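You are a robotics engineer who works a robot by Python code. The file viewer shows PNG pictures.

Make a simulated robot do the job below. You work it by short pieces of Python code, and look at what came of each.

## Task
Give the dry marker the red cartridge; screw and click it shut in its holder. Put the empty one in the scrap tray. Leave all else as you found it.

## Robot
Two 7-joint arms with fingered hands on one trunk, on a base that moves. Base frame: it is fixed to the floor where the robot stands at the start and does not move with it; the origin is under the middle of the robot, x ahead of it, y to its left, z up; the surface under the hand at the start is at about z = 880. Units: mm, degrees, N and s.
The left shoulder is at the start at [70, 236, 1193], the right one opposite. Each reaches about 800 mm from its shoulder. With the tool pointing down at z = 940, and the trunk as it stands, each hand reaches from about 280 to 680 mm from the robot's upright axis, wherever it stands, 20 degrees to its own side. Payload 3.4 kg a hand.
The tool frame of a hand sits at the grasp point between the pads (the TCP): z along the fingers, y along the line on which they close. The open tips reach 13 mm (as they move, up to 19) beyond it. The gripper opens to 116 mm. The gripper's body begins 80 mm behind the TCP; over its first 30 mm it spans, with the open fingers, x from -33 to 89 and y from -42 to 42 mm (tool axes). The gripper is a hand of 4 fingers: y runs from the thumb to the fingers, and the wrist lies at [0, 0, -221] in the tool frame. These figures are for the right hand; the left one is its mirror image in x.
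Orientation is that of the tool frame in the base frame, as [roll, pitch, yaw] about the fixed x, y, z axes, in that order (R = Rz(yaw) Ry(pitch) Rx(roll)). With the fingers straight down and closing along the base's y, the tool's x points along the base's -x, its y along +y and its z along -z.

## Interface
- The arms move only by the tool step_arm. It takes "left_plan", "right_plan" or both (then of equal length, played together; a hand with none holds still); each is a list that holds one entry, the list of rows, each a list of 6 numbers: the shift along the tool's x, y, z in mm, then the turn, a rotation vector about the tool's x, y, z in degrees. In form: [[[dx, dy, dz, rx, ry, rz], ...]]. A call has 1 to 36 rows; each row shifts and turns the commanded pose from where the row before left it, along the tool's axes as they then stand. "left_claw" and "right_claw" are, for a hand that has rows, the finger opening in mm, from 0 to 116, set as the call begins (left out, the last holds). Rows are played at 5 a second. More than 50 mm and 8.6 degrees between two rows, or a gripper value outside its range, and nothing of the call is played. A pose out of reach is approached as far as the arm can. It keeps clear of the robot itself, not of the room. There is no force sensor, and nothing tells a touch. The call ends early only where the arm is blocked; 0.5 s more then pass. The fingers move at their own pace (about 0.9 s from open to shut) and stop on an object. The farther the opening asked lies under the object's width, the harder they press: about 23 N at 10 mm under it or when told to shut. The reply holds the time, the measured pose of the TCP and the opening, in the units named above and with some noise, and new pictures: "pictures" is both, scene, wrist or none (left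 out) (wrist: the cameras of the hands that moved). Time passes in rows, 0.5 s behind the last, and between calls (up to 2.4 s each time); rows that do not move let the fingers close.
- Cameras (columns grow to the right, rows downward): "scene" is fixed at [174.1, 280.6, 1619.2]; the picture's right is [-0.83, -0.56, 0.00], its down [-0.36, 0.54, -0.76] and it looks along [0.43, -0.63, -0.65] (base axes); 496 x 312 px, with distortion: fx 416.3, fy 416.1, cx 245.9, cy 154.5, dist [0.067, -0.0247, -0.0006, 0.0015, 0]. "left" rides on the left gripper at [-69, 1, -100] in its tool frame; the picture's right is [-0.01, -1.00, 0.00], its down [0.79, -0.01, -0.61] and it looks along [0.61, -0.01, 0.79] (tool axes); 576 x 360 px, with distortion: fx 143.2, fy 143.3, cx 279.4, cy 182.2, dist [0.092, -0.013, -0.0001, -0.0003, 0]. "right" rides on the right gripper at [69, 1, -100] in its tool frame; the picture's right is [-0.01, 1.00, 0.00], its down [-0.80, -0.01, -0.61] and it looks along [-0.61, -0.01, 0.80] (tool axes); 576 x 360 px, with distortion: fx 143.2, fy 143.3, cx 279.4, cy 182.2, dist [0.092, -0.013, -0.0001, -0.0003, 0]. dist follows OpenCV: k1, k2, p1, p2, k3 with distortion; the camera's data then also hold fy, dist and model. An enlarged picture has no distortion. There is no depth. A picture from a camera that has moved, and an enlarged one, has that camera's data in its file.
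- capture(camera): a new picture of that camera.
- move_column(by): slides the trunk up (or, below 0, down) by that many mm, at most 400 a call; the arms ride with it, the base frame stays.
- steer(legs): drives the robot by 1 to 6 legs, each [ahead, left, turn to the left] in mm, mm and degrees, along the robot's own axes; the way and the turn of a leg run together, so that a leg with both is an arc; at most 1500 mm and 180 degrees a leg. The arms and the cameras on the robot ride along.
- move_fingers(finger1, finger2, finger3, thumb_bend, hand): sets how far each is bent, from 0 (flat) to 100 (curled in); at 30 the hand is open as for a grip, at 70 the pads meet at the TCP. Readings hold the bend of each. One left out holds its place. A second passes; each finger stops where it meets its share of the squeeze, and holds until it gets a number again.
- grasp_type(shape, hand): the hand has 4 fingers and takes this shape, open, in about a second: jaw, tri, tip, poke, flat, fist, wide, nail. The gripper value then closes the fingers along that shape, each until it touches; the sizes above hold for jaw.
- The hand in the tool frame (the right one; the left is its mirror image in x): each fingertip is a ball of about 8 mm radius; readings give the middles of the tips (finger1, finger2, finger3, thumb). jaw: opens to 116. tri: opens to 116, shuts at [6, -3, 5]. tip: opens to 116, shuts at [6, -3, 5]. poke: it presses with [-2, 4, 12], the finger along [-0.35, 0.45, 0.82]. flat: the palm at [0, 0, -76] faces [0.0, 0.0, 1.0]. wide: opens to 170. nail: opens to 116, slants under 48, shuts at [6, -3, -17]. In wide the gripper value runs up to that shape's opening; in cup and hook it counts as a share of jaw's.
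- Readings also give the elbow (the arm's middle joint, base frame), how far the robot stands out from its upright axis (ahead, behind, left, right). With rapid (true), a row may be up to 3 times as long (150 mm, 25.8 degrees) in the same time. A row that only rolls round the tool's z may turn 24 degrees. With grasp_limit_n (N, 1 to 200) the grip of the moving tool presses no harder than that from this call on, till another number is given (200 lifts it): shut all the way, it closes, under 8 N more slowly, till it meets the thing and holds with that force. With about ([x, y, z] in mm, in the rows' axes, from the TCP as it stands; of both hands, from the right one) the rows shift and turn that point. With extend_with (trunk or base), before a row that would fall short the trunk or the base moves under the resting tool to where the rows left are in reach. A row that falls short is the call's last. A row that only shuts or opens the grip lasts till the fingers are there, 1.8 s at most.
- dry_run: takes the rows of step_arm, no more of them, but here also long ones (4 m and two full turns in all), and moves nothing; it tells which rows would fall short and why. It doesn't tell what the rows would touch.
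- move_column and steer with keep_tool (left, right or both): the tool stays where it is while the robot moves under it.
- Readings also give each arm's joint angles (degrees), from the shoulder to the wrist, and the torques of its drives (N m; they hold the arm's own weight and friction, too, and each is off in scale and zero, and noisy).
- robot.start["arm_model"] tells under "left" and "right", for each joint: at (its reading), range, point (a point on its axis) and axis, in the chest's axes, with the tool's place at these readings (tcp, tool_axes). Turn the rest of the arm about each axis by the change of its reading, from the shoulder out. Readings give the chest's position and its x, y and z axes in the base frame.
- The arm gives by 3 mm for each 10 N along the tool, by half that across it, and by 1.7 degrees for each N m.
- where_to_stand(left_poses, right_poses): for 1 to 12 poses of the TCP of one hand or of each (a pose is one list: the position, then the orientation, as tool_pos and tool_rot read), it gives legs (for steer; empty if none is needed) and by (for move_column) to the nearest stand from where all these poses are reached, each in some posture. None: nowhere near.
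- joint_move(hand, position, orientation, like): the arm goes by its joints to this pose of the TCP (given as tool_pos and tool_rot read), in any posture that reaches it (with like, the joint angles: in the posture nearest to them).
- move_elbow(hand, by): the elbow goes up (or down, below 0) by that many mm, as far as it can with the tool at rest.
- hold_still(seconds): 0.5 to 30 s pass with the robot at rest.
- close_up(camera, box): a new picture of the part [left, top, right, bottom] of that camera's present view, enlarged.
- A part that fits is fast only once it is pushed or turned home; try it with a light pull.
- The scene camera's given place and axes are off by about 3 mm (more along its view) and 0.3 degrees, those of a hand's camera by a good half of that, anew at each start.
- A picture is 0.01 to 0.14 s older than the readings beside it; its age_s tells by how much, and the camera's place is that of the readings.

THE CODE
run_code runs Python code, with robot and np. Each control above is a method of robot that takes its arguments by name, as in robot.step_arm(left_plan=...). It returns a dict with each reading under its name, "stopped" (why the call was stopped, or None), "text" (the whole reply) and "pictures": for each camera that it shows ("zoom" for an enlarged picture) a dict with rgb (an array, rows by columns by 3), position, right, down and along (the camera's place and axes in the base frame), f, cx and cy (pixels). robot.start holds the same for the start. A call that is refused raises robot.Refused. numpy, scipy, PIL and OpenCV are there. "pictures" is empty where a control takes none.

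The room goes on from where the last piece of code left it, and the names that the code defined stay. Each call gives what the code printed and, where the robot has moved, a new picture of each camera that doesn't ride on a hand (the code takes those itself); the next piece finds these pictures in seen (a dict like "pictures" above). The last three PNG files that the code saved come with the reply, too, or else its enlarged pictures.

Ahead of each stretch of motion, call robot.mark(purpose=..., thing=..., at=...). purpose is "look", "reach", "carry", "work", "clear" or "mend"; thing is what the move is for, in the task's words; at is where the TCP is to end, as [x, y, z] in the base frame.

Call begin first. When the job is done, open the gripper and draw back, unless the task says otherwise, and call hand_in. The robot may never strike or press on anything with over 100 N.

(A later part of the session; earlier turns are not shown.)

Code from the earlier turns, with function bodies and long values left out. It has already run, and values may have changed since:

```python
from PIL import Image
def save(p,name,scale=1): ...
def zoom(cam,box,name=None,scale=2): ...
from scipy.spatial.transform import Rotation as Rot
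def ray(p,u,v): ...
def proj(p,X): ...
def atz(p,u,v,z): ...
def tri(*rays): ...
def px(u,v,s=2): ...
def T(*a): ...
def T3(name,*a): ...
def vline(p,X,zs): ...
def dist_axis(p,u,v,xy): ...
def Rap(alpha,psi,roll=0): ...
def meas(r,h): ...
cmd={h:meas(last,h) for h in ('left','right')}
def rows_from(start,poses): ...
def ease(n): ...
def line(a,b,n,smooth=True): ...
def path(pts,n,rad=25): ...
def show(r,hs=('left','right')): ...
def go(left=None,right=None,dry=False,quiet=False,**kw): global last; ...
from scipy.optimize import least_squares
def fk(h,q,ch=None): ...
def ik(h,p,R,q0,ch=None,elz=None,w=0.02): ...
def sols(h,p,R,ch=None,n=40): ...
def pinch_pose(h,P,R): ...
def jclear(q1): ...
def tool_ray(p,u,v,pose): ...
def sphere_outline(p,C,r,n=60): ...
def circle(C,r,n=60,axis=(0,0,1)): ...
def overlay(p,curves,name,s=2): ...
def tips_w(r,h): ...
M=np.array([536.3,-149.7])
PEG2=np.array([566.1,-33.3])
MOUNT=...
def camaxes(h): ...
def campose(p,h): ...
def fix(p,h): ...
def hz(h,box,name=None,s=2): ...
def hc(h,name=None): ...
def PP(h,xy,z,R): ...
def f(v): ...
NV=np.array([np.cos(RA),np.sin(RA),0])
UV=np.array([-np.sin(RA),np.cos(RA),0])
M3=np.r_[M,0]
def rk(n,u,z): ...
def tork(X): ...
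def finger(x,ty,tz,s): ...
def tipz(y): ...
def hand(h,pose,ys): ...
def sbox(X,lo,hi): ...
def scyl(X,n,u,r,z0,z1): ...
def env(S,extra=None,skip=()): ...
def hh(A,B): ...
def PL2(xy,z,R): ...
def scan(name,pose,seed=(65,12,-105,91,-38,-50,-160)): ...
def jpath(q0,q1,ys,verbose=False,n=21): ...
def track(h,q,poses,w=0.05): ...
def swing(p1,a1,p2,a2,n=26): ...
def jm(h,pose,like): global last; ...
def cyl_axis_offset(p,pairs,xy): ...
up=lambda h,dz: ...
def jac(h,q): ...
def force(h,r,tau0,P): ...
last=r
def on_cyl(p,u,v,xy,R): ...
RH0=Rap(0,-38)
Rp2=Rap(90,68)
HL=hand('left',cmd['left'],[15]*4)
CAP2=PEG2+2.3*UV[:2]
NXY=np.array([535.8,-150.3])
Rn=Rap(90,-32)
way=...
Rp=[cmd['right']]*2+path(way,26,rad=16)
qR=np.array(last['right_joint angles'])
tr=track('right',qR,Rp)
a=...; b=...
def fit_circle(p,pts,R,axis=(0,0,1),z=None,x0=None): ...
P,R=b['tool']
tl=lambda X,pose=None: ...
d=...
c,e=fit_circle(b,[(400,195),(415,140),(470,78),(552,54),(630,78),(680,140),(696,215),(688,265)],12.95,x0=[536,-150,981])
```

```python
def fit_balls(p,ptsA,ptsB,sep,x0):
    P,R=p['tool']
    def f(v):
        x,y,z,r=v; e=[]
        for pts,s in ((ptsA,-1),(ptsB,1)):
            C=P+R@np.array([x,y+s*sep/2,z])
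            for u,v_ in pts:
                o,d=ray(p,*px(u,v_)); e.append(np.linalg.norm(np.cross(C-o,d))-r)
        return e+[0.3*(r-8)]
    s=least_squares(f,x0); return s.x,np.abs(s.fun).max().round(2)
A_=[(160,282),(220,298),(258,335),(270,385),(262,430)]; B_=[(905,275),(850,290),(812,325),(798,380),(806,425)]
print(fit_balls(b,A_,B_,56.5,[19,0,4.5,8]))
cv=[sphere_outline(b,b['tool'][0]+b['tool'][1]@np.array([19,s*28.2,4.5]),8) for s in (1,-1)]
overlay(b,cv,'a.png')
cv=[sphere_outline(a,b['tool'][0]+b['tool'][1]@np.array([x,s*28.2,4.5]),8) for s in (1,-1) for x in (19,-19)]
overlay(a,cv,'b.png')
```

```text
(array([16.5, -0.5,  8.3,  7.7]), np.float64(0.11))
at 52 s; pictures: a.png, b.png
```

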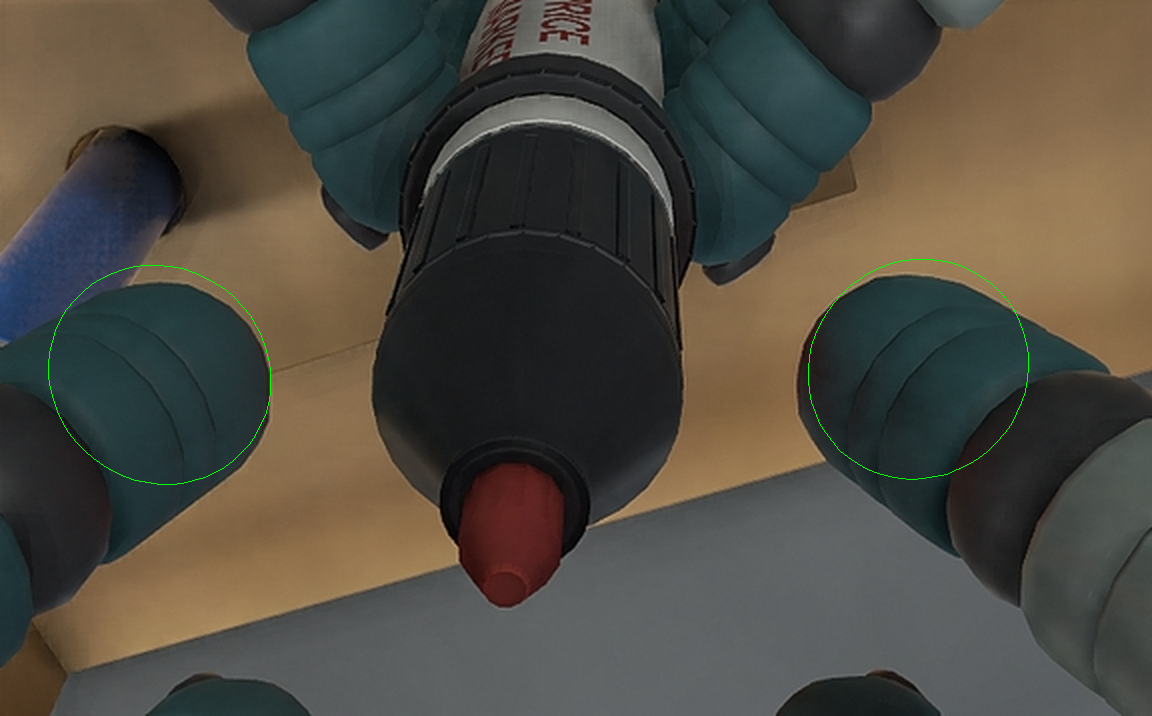

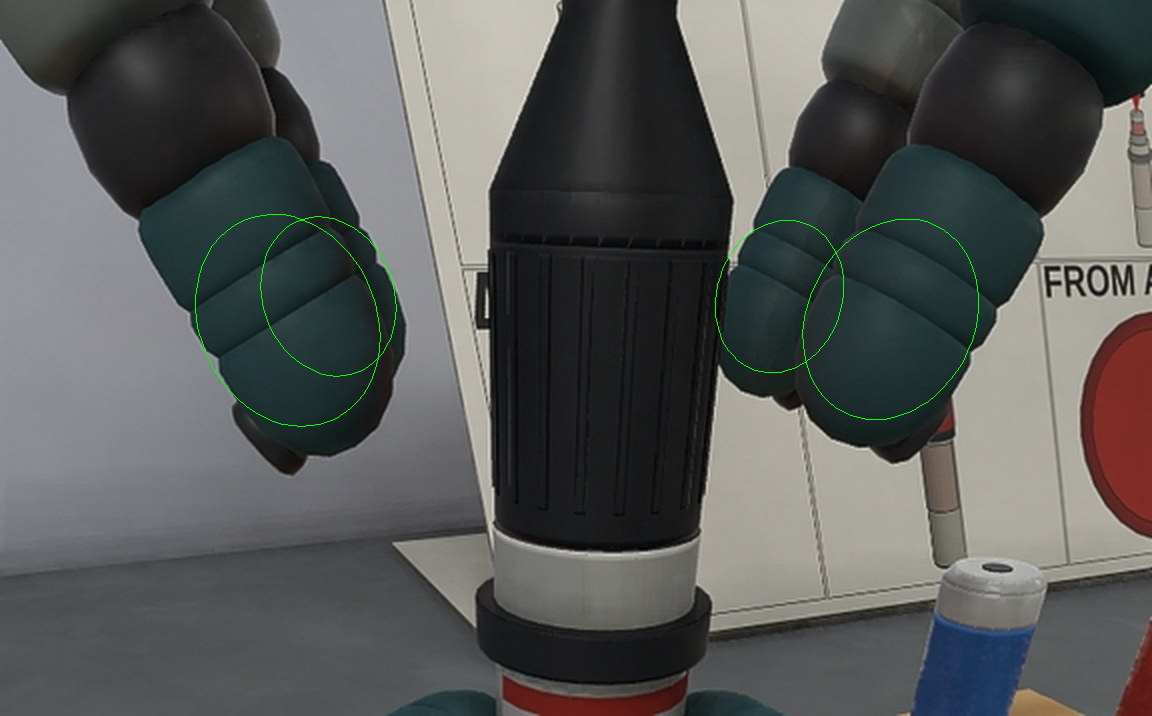

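```python
def fit_ball2(obs,x0,r=7.8):
    def f(C):
        return [np.linalg.norm(np.cross(C-o,d))-r for p,pts in obs for o,d in [ray(p,*px(u,v)) for u,v in pts]]
    s=least_squares(f,x0); return s.x,np.abs(s.fun).max().round(2)
P,R=b['tool']
cA=fit_ball2([(b,A_),(a,[(797,350),(803,400),(830,432),(870,446),(915,430)])],P+R@np.array([19,-28,5]))
cB=fit_ball2([(b,B_),(a,[(393,365),(385,410),(360,445),(325,456),(270,440)])],P+R@np.array([19,28,5]))
print(tl(cA[0]),cA[1],tl(cB[0]),cB[1],tl((cA[0]+cB[0])/2))
```

```text
[ 16.8 -28.6   7.4] 0.26 [16.7 27.5  7.7] 0.31 [16.8 -0.6  7.5]
at 52 s; pictures: none, as the robot has not moved
```

```python
MOUNT['right']=MOUNT['right'][:3]+(np.array([2.2,2.1,-3.0]),)
P,R=cmd['right']; NXY=(P+R@np.array([19+4.6,0.6,4.5]))[:2]; print(NXY,tork(np.r_[NXY,0]))
robot.mark(purpose='reach',thing='nib holder',at=[float(v) for v in PP('right',NXY,1005,Rn)[0]])
r=go(right=line(cmd['right'],PP('right',NXY,1005,Rn),3))
b=hz('right',[225,115,335,184],'b.png'); print(b['tool'][0])
a=hz('left',[190,30,370,142],'a.png'); print(a['tool'][0])
b2=hz('right',[235,85,325,141],'c.png')
```

```text
[ 532.2 -147.4] [-4.5  1.3  0. ]
t 52.7 stopped None
right [ 548.9 -159.  1009.1] [-180.0, 0.2, 148.2] err [ 0.6 -1.6 -0.4] [-0.1 -0.2  0.2] gap 39.8 bend [57.0, 57.0, 56.0, 56.0]
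   tips [[19.5, 28.5, 3.8], [-19.6, 28.6, 5.1], [-20.2, -28.4, 5.2], [17.4, -28.0, 4.9]]
   q [108.5, 30.2, -110.8, 79.0, -72.3, 82.3, 166.6] tq [13.42, 0.06, 5.35, -2.0, -0.06, -0.02, 0.0] elb [310.9, -351.0, 1263.7]
[ 546.7 -158.3 1011.5]
[ 532.  -145.2  947.9]
at 53 s; pictures: scene, b.png, a.png, c.png
```

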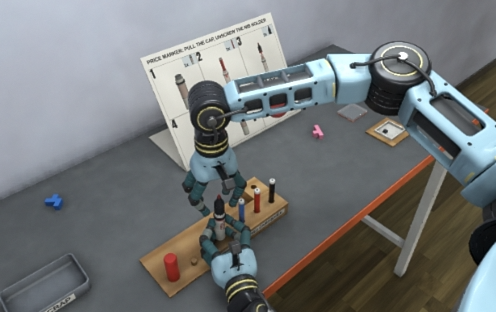

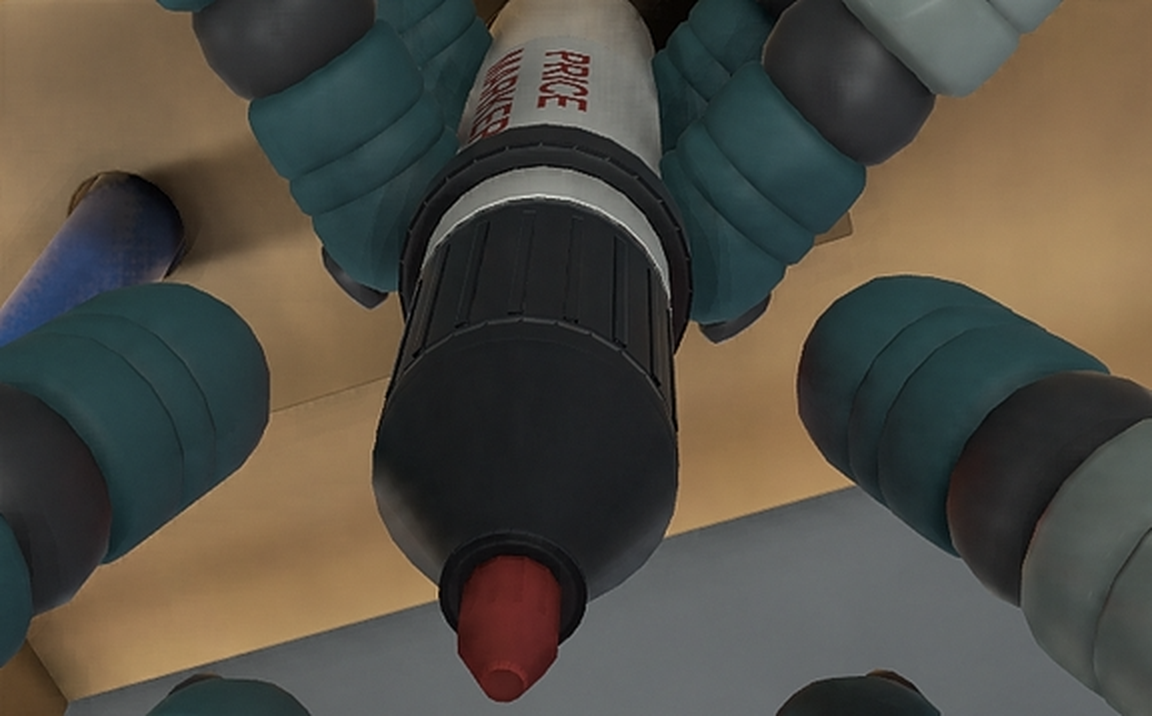

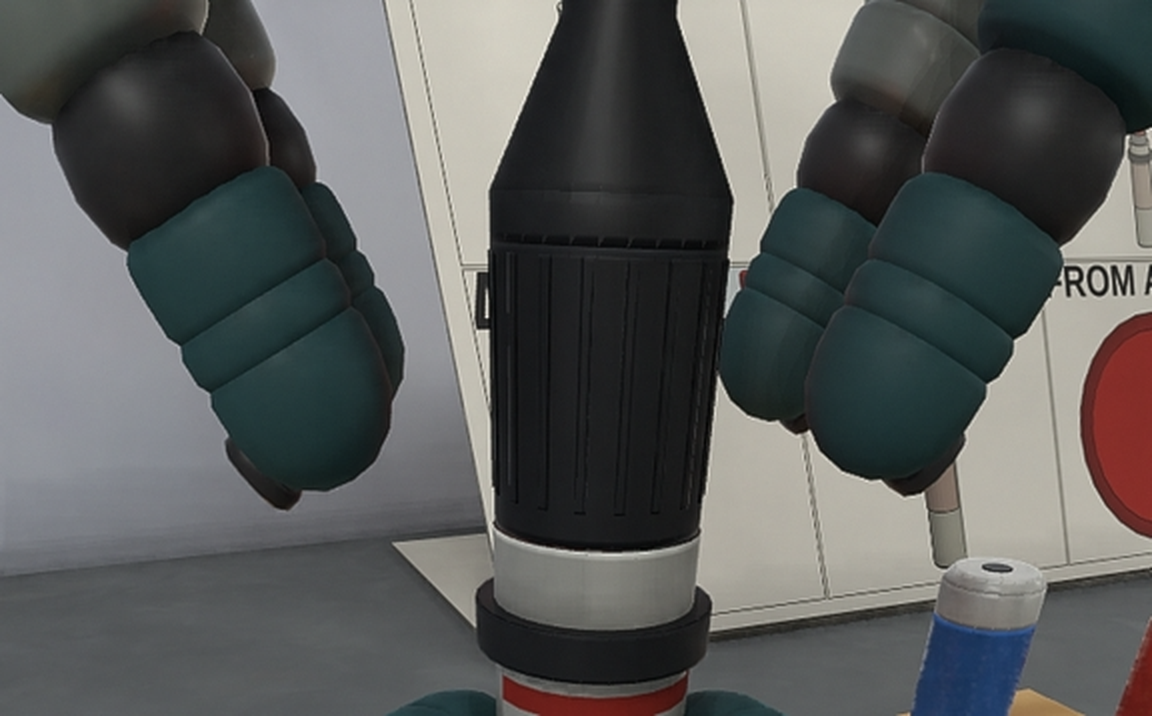

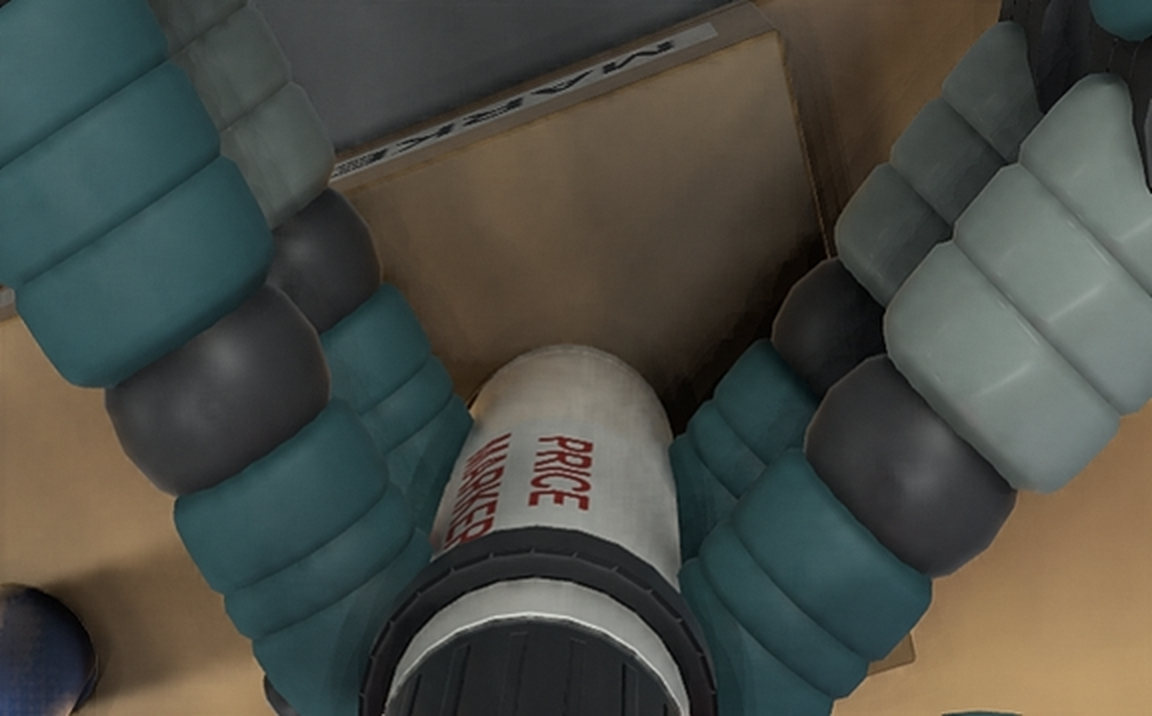

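```python
c,e=fit_circle(b,[(400,275),(415,212),(470,148),(549,125),(630,150),(675,205),(692,290),(686,335)],12.95,x0=[533,-148,981]); print('ring',c,e,tl(c))
c2,e=fit_circle(b,[(372,470),(380,420),(679,470),(672,520),(635,570),(395,540)],10.75,x0=[533,-148,1018]); print('cone foot',c2,e,tl(c2))
X=atz(b2,*px(565,345),916); print('barrel foot',X-10.7*b2['tool'][1][:,0],tl(X))
print('block corner',tork(atz(b2,*px(778,32),915)))
def spin(h,ctr,deg,dz,n,smooth=True):
    """turn the hand about the upright line through ctr (anticlockwise from above is positive)"""
    P,R=cmd[h]; c=np.array([ctr[0],ctr[1],0.]); out=[]
    for t in (ease(n) if smooth else np.arange(1,n+1)/n):
        Q=Rot.from_euler('z',deg*t,degrees=True).as_matrix(); out.append((c+Q@(P-c)+np.array([0,0,dz*t]),Q@R))
    return out
if abs(tl(c2)[0]-19)<1.5:
    robot.mark(purpose='work',thing='nib holder',at=[float(v) for v in cmd['right'][0]])
    r=go(right=[cmd['right']]*9,right_claw=0)
    a0=hz('left',[220,50,340,200],'a.png')
    b0=hz('right',[225,115,335,184],'b.png')
```

```text
ring [ 530.8 -147.3  987.2] 0.38 [19.3  0.8 24.4]
cone foot [ 530.7 -148.6 1021.5] 0.1 [ 18.7  -0.3 -10. ]
barrel foot [ 532.7 -146.7  916. ] [28.7  2.5 95.5]
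block corner [-33.   31.7 915. ]
t 55.7 stopped None
right [ 548.8 -158.9 1008.9] [-180.0, 0.2, 148.2] err [ 0.5 -1.5 -0.6] [-0.1 -0.2  0.2] gap 10.6 bend [65.0, 72.0, 72.0, 64.0]
   tips [[19.0, 15.1, 3.7], [-19.1, 5.4, 3.7], [-18.1, -4.8, 4.5], [17.5, -13.7, 4.0]]
   q [108.5, 30.2, -110.8, 79.1, -72.3, 82.3, 166.7] tq [13.66, -0.44, 5.59, -2.18, -0.11, -0.14, -0.07] elb [310.9, -351.0, 1263.7]
at 56 s; pictures: scene, a.png, b.png
```

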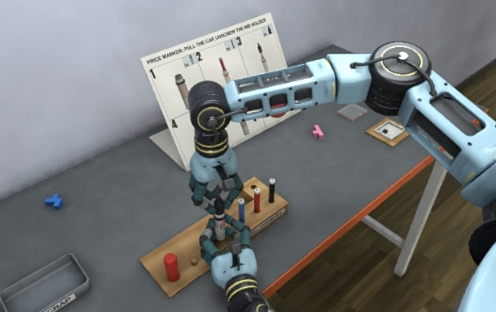

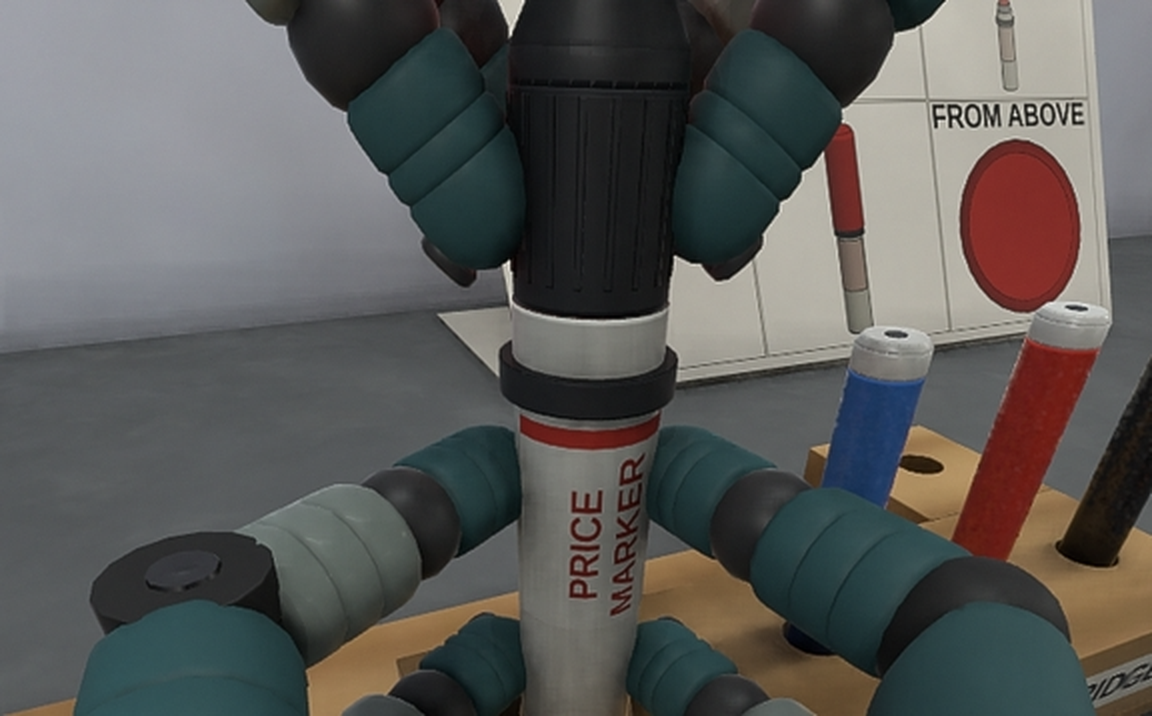

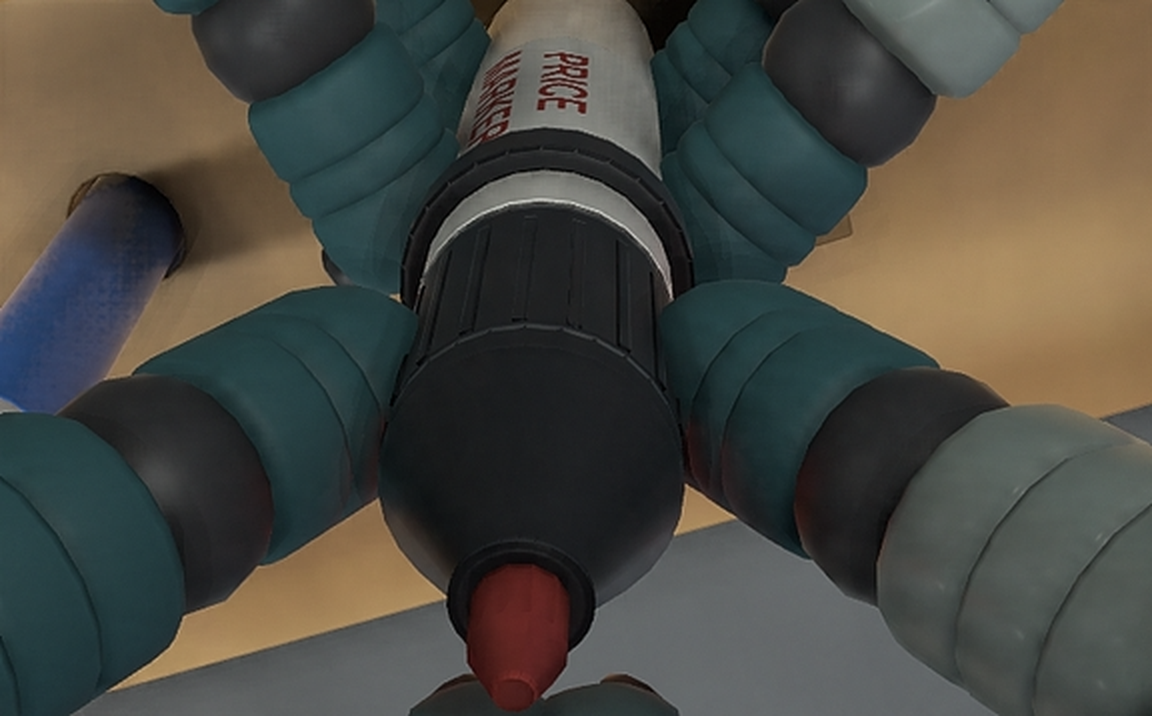

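```python
P,R=cmd['right']; CTR=(P+R@np.array([18.7,0.2,4.5]))[:2]
r=go(right=spin('right',CTR,70,0.6,8)); show(r,['left'])
a1=hz('left',[220,50,340,200],'a.png')
b1=hz('right',[225,115,335,184],'b.png')
```

```text
Traceback (most recent call last):
  File "code54", line 3, in <module>
    r=go(right=spin('right',CTR,70,0.6,8)); show(r,['left'])
  File "code9", line 51, in go
    r=robot.step_arm(**a,**kw); last=r
Refused: row 3 steps farther than a row can; nothing moved
at 56 s; pictures: scene
```

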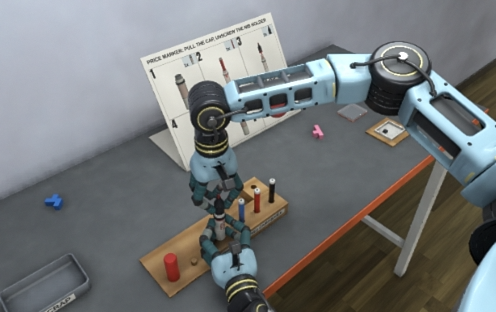

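```python
def trap(n):
    w=np.ones(n); 
    if n>=5: w[0]=w[-1]=0.5
    return np.cumsum(w)/w.sum()
def spin(h,ctr,deg,dz,step=8.4,start=None):
    P,R=start or cmd[h]; c=np.array([ctr[0],ctr[1],0.]); out=[]; n=int(np.ceil(abs(deg)/step)); n+=(n>=4)
    for t in trap(n):
        Q=Rot.from_euler('z',deg*t,degrees=True).as_matrix(); out.append((c+Q@(P-c)+np.array([0,0,dz*t]),Q@R))
    return out
r=go(right=spin('right',CTR,70,0.6)); show(r,['left'])
a1=hz('left',[220,50,340,200],'a.png')
b1=hz('right',[225,115,335,184],'b.png')
```

```text
t 58.2 stopped None
right [ 548.8 -136.2 1009.5] [179.6, 0.1, -142.1] err [ 1.4 -0.2 -0.6] [ 0.4  0.2 -0.1] gap 10.6 bend [65.0, 72.0, 72.0, 64.0]
   tips [[19.0, 15.1, 3.7], [-19.1, 5.4, 3.7], [-18.1, -4.8, 4.5], [19.7, -14.0, 3.9]]
   q [105.5, 27.9, -106.1, 77.5, -74.7, 84.5, 98.9] tq [13.65, -1.23, 6.2, -2.05, 0.07, -0.28, -0.06] elb [317.2, -342.1, 1253.1]
t 58.2 stopped None
left [ 531.5 -144.1  948.8] [-98.6, 89.9, -136.7] err [0.5 1.5 0.3] [-0.1  0.1 -0.1] gap 16.9 bend [66.0, 65.0, 66.0, 64.0]
   tips [[-18.3, 13.8, 4.1], [19.2, 15.5, 3.9], [19.0, -15.0, 2.4], [-17.7, -15.1, 4.2]]
   q [77.0, 7.2, -121.4, 90.8, -37.0, -60.1, -142.3] tq [8.42, -2.5, 3.11, 0.38, -0.38, 0.27, -0.06] elb [336.4, 244.3, 1118.8]
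at 58 s; pictures: scene, a.png, b.png
```

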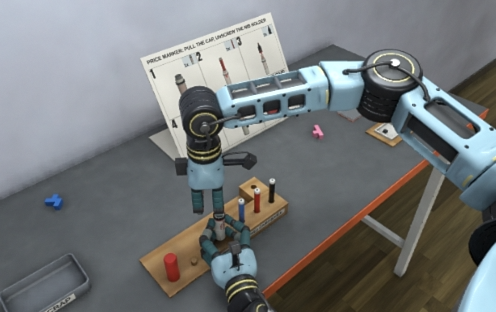

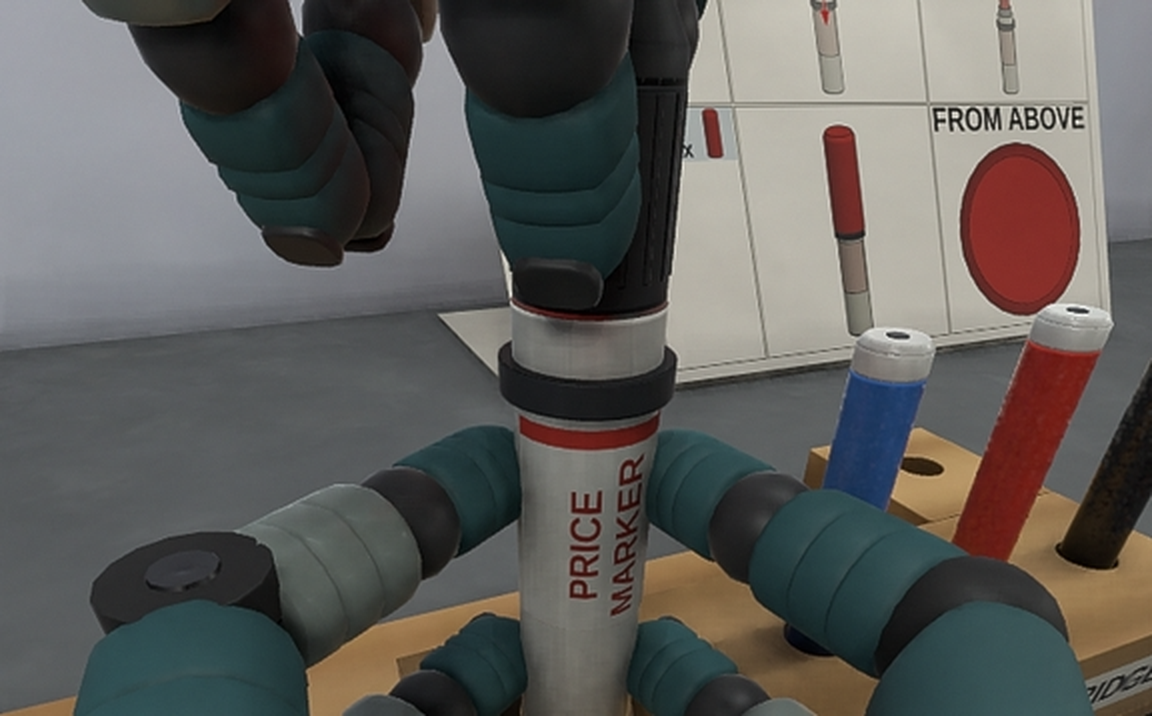

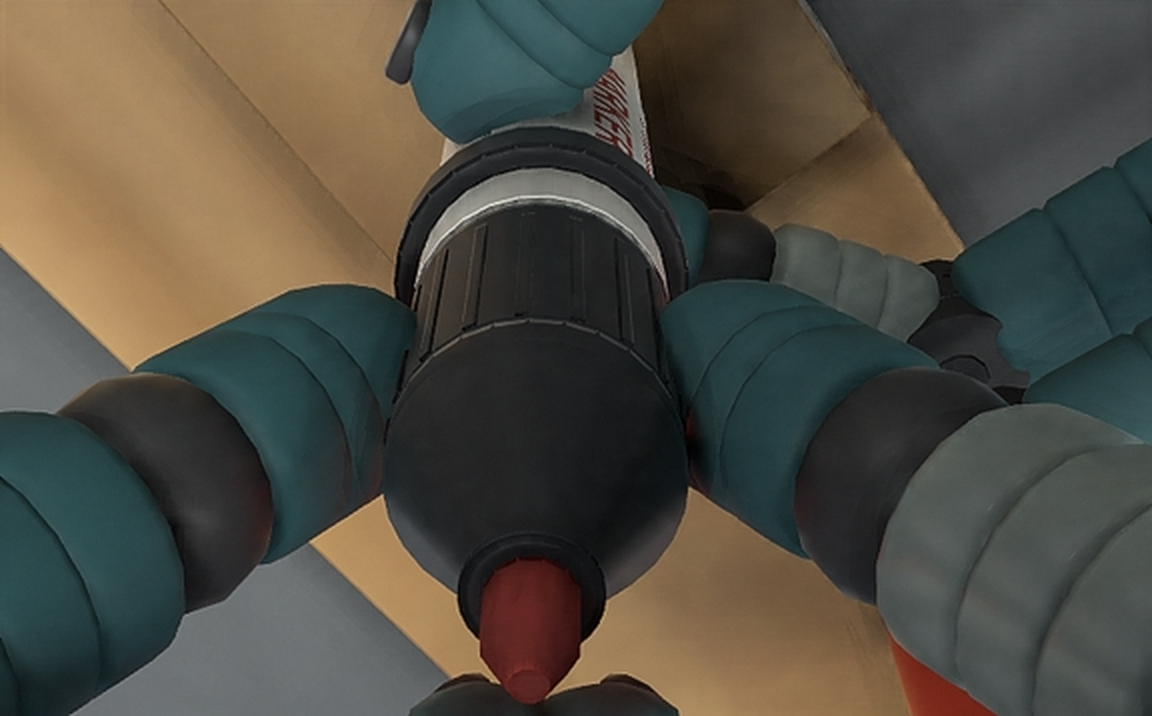

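```python
f0=hz('left',[255,180,305,220],'a.png')
robot.mark(purpose='carry',thing='marker',at=[float(v) for v in up('right',-28)[0]])
r=robot.move_fingers(hand='left',finger1=17,thumb_bend=17,finger2=60,finger3=60); last=r; show(r)
f1=hz('left',[255,180,305,220],'b.png')
zs=zoom('scene',[180,175,265,260],'c.png')
```

```text
t 59.5 stopped None
left [ 530.7 -146.1  948.3] [156.1, 90.0, 118.1] err [-0.3 -0.5 -0.2] [0. 0. 0.] gap 120.7 bend [35.0, 60.0, 60.0, 18.0]
   tips [[-19.3, 59.0, 3.8], [18.9, 23.1, 4.5], [18.9, -22.4, 3.4], [-19.0, -76.7, -0.7]]
   q [77.0, 7.1, -121.5, 90.8, -36.9, -60.1, -142.5] tq [9.89, -0.43, 4.7, -0.42, -0.7, -0.49, 0.05] elb [336.4, 244.3, 1118.8]
right [ 548.8 -136.  1009.9] [179.6, 0.0, -142.1] err [ 1.4 -0.  -0.2] [ 0.3  0.2 -0.1] gap 10.7 bend [65.0, 72.0, 72.0, 64.0]
   tips [[19.0, 15.1, 3.7], [-19.1, 5.4, 3.7], [-18.1, -4.8, 4.5], [17.3, -13.9, 4.1]]
   q [105.5, 27.8, -106.0, 77.4, -74.6, 84.6, 98.9] tq [13.31, 0.14, 5.32, -1.99, -0.11, -0.08, -0.05] elb [316.8, -342.1, 1255.4]
at 60 s; pictures: scene, a.png, b.png, c.png
```

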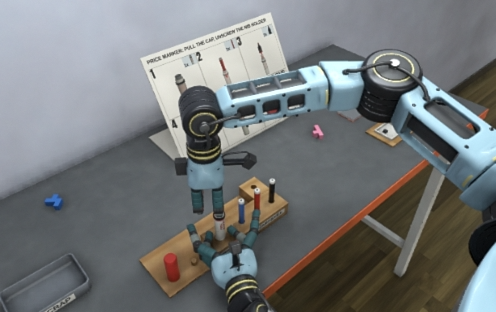

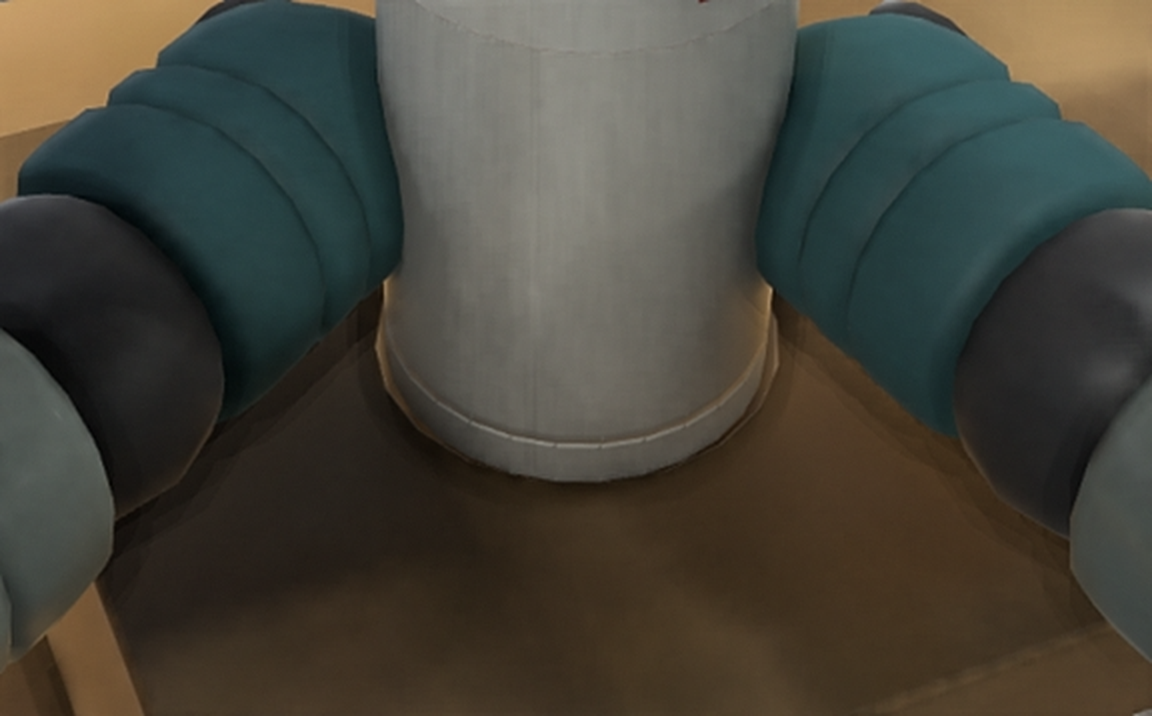

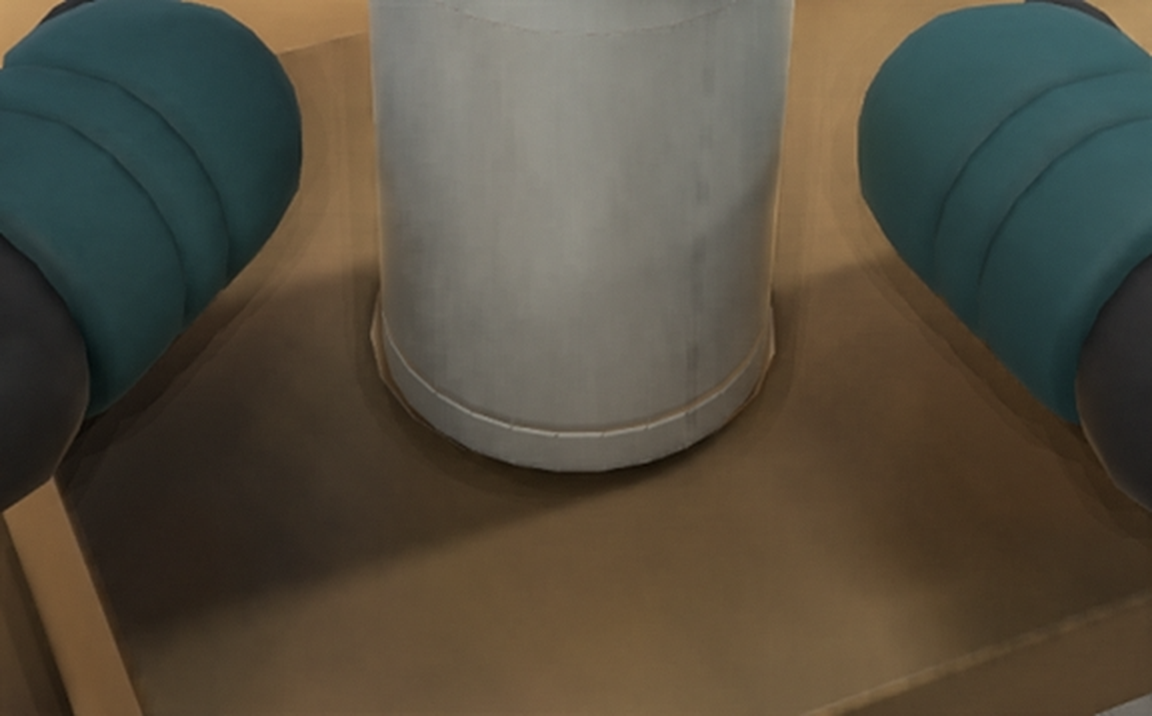

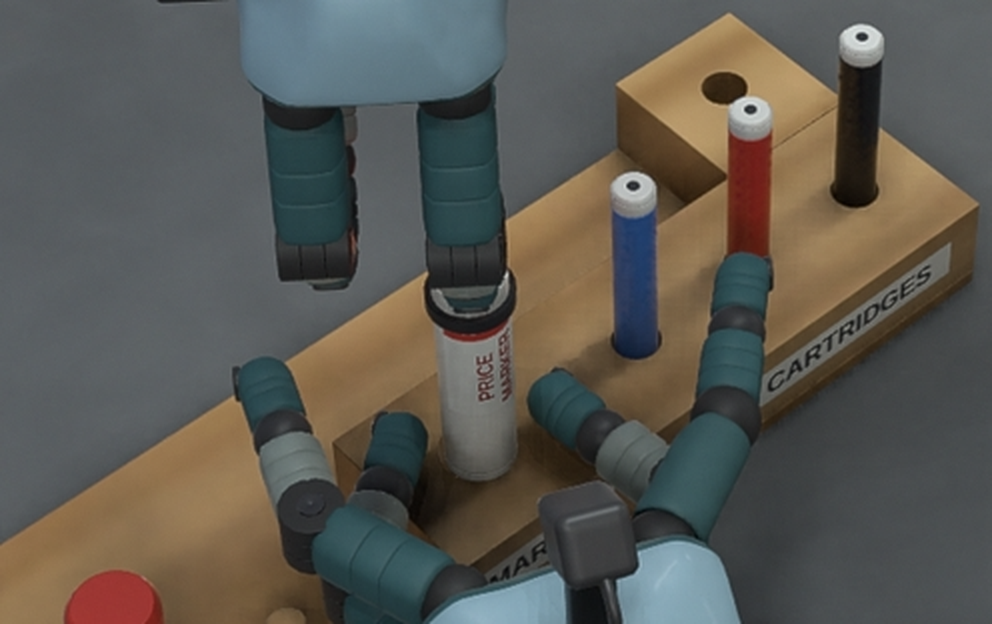

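```python
HD=RH0[:,2].copy()
tR0=np.array(last['right_joint torques'])
r=go(right=line(cmd['right'],(cmd['right'][0]+0.6*HD+np.array([0,0,-5]),cmd['right'][1]),3))
print(force('right',last,tR0,[*NXY,1000]))
f1=hz('left',[255,180,305,220],'b.png')
```

```text
t 60.8 stopped None
right [ 547.8 -136.4 1009.3] [179.7, 0.0, -142.1] err [-0.1 -0.   4.2] [ 0.2  0.2 -0.1] gap 10.8 bend [65.0, 72.0, 72.0, 64.0]
   tips [[19.0, 15.1, 3.7], [-19.1, 5.4, 3.7], [-18.1, -4.8, 4.5], [18.2, -13.7, 3.2]]
   q [105.2, 27.5, -106.1, 76.8, -74.6, 84.6, 98.6] tq [9.98, -0.81, 3.25, -1.3, -0.03, -0.09, -0.05] elb [316.4, -339.7, 1253.5]
[-0.7  0.1 -7. ]
at 61 s; pictures: scene, b.png
```

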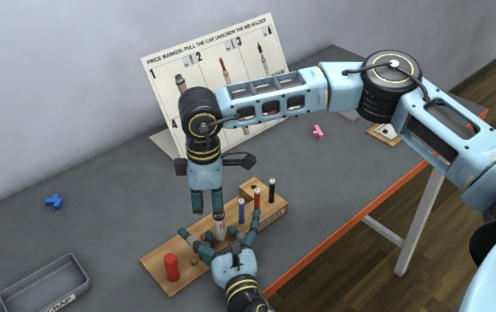

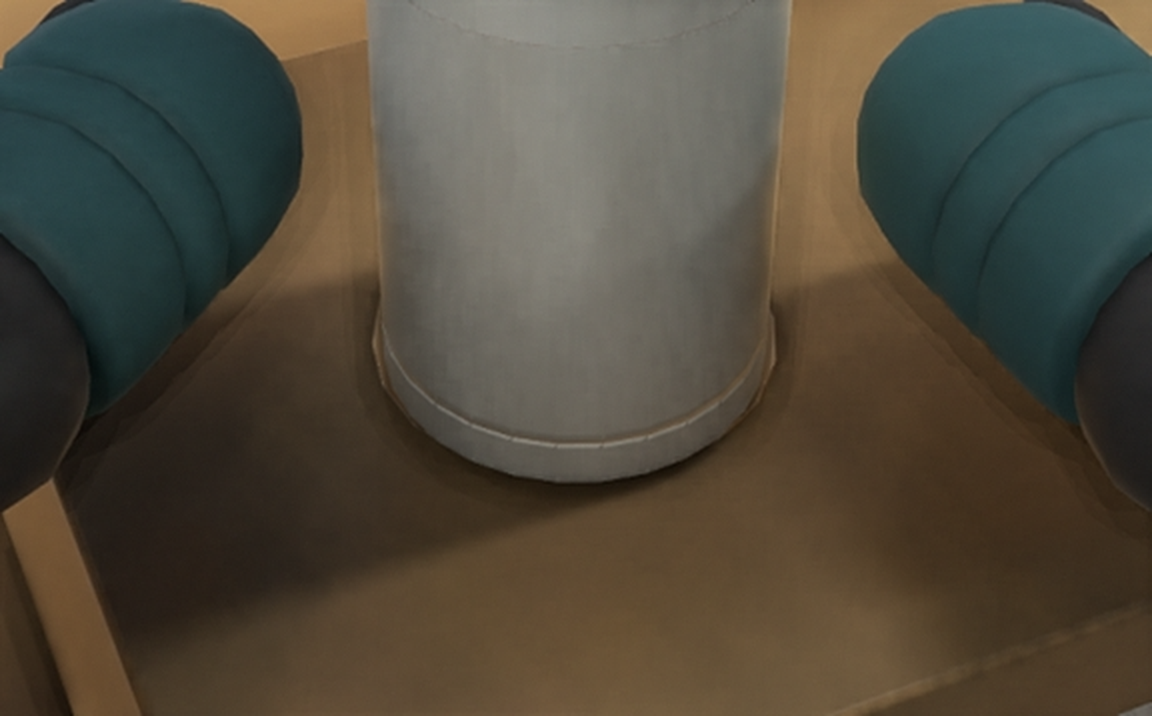

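```python
f2=hz('left',[262,194,298,212],'a.png')
g=np.asarray(f2['rgb']).astype(float); g=np.clip((g/ g.max())**0.6*255,0,255).astype(np.uint8)
Image.fromarray(g).resize((g.shape[1]*2,g.shape[0]*2),Image.LANCZOS).save('a.png')
for nm,pts in [('hole',[(380,290),(372,335),(383,388),(420,428),(776,335),(772,312),(762,388)]),('foot',[(390,378),(430,432),(500,472),(575,484),(650,475),(715,440),(757,392)])]:
    X=np.array([atz(f1,*px(u,v),915) for u,v in pts]); print(nm,np.c_[(X-M3)@HD,(X-M3)@np.cross([0,0,1],HD)].round(1).tolist())
zs=zoom('scene',[205,222,240,248],'c.png')
b1=hz('right',[245,85,315,129],'b.png')
```

```text
hole [[2.1, 11.1], [-1.6, 11.3], [-5.8, 10.5], [-8.8, 8.3], [-1.4, -11.6], [0.5, -11.5], [-5.6, -10.5]]
foot [[-5.0, 10.1], [-9.1, 7.7], [-12.0, 3.9], [-12.8, -0.1], [-12.2, -4.2], [-9.6, -7.8], [-5.9, -10.2]]
at 61 s; pictures: a.png, c.png, b.png
```

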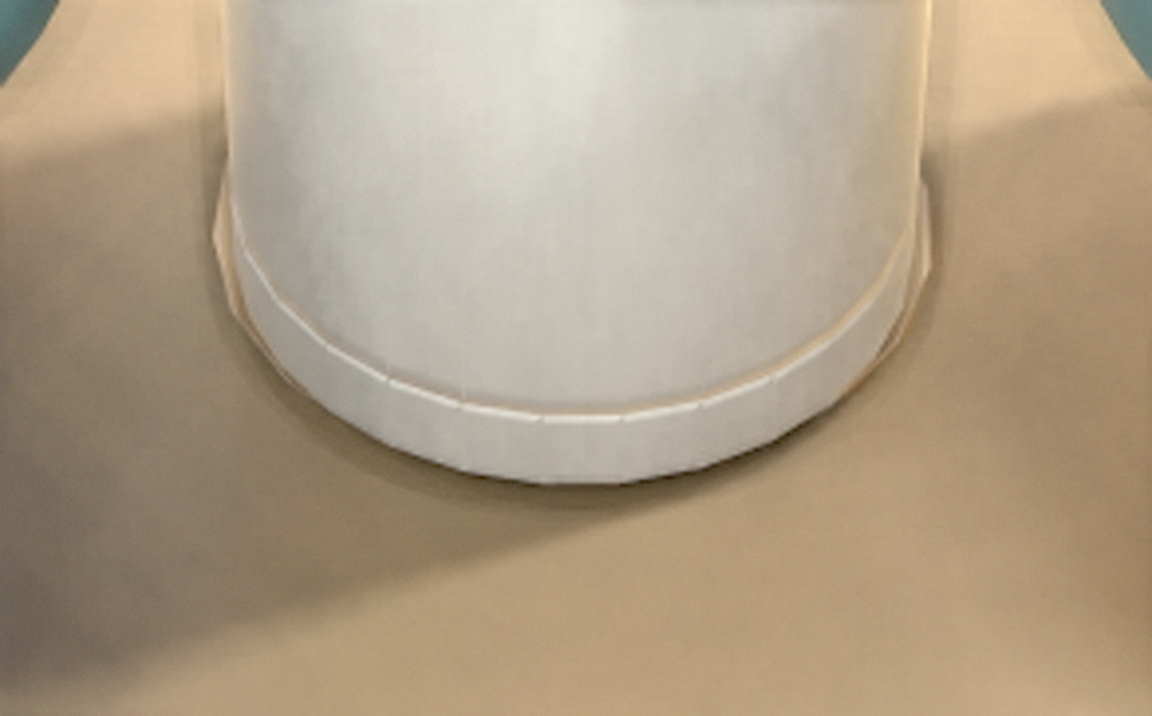

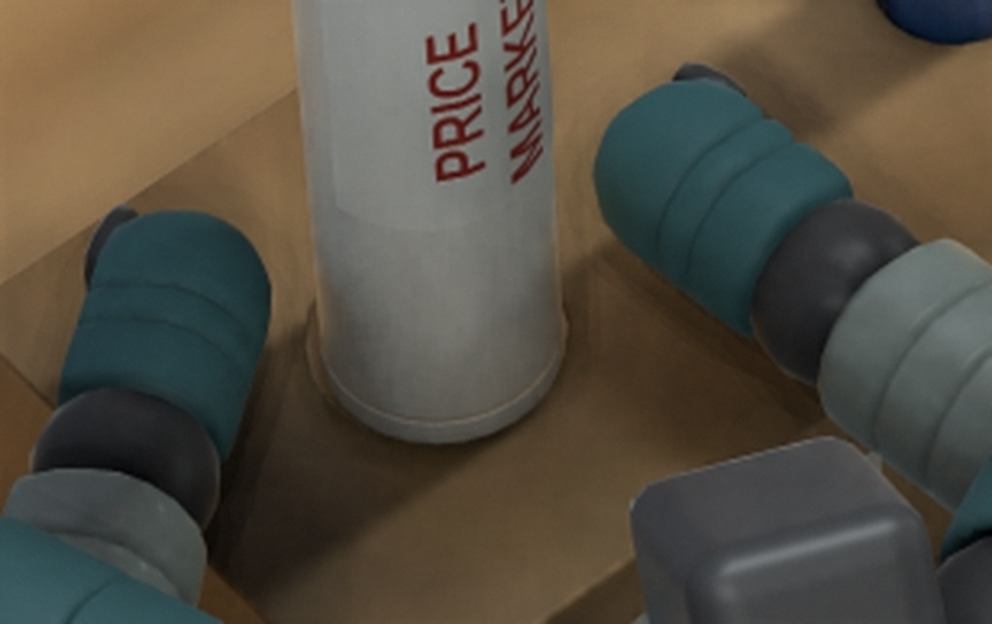

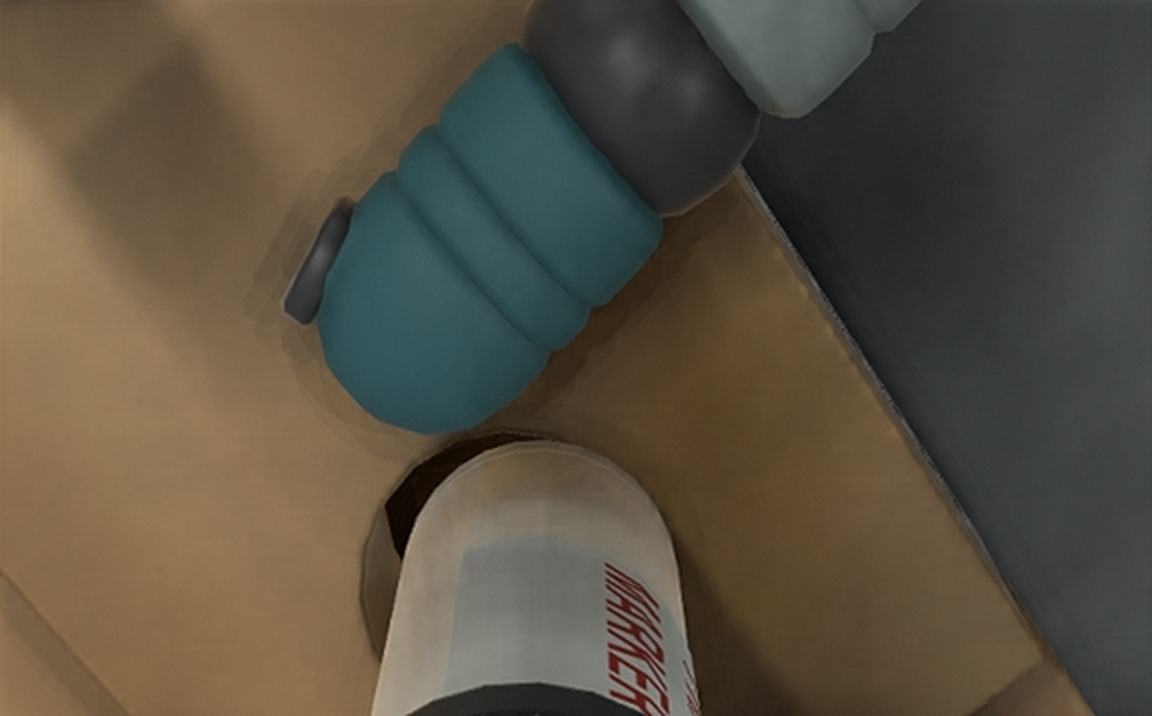

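```python
def fit_free(p,pts,z,R0=None):
    X=np.array([atz(p,*px(u,v),z)[:2] for u,v in pts])
    s=least_squares(lambda c:np.r_[np.linalg.norm(X-c[:2],axis=1)-c[2],0 if R0 is None else 3*(c[2]-R0)],[*X.mean(0)+0.1,R0 or 10])
    return s.x
inw=-b1['tool'][1][:2,0]
def fitR(p,pts,z,R0,x0):
    X=np.array([atz(p,*px(u,v),z)[:2] for u,v in pts])
    s=least_squares(lambda c:np.linalg.norm(X-c,axis=1)-R0,x0); return s.x,np.abs(s.fun).max().round(2)
h_,e1=fitR(b1,[(378,655),(362,590),(375,515),(410,465),(455,440),(500,429),(545,435)],915,11.5,M)
f_,e2=fitR(b1,[(415,525),(440,480),(490,447),(545,440),(600,455),(650,490),(675,540)],915,10.6,M)
print(h_,e1,f_,e2,'shift',h_-f_,'along',(h_-f_)@HD[:2],'left',(h_-f_)@np.cross([0,0,1],HD)[:2])
```

```text
[ 535.4 -148. ] 0.09 [ 533.4 -146. ] 0.27 shift [ 2. -2.] along 2.7758297820629565 left -0.31847255430649324
at 61 s; pictures: none, as the robot has not moved
```

```python
robot.mark(purpose='mend',thing='marker',at=[float(v) for v in up('right',-24)[0]])
P,R=cmd['right']; sh=2.3*HD-0.3*np.cross([0,0,1],HD); Z=np.array([0,0,1.])
Rp=[(P+3*Z+0.2*sh,R),(P+5.2*Z+0.7*sh,R),(P+5.2*Z+sh,R),(P+4*Z+sh,R),(P+2*Z+sh,R),(P+0*Z+sh,R),(P-1*Z+sh,R)]
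r=go(right=Rp)
F=force('right',last,tR0,[*NXY,1000]); print(F)
if F[2]>-3:
    robot.mark(purpose='carry',thing='marker',at=[float(v) for v in up('right',-24)[0]])
    r=go(right=line(cmd['right'],up('right',-24),7)); print(force('right',last,tR0,[*NXY,980]))
f1=hz('left',[215,105,345,225],'a.png')
b1=hz('right',[235,90,325,146],'b.png')
```

```text
t 62.5 stopped None
right [ 549.5 -138.5 1004.6] [179.7, 0.1, -142.1] err [-0.  -0.5  0.5] [ 0.3  0.1 -0.1] gap 10.7 bend [65.0, 72.0, 72.0, 64.0]
   tips [[19.0, 15.1, 3.7], [-19.1, 5.4, 3.7], [-18.1, -4.8, 4.5], [17.7, -14.2, 4.0]]
   q [104.9, 27.8, -106.2, 77.1, -75.0, 84.1, 98.6] tq [12.96, 0.34, 5.33, -2.15, -0.17, -0.13, -0.07] elb [318.6, -340.0, 1251.7]
[ 0.3 -0.  -0.3]
t 64.3 stopped None
right [ 550.5 -138.9  979.3] [179.7, 0.1, -142.1] err [ 1.  -0.9 -0.8] [ 0.3  0.1 -0.1] gap 10.7 bend [65.0, 72.0, 72.0, 64.0]
   tips [[19.0, 15.1, 3.7], [-19.1, 5.4, 3.7], [-18.1, -4.8, 4.5], [17.7, -14.2, 4.0]]
   q [102.6, 27.9, -107.2, 77.4, -76.5, 81.6, 98.9] tq [12.92, 0.46, 5.16, -1.51, -0.17, -0.1, -0.03] elb [320.6, -339.9, 1239.6]
[ 0.1 -0.1 -0.8]
at 64 s; pictures: scene, a.png, b.png
```

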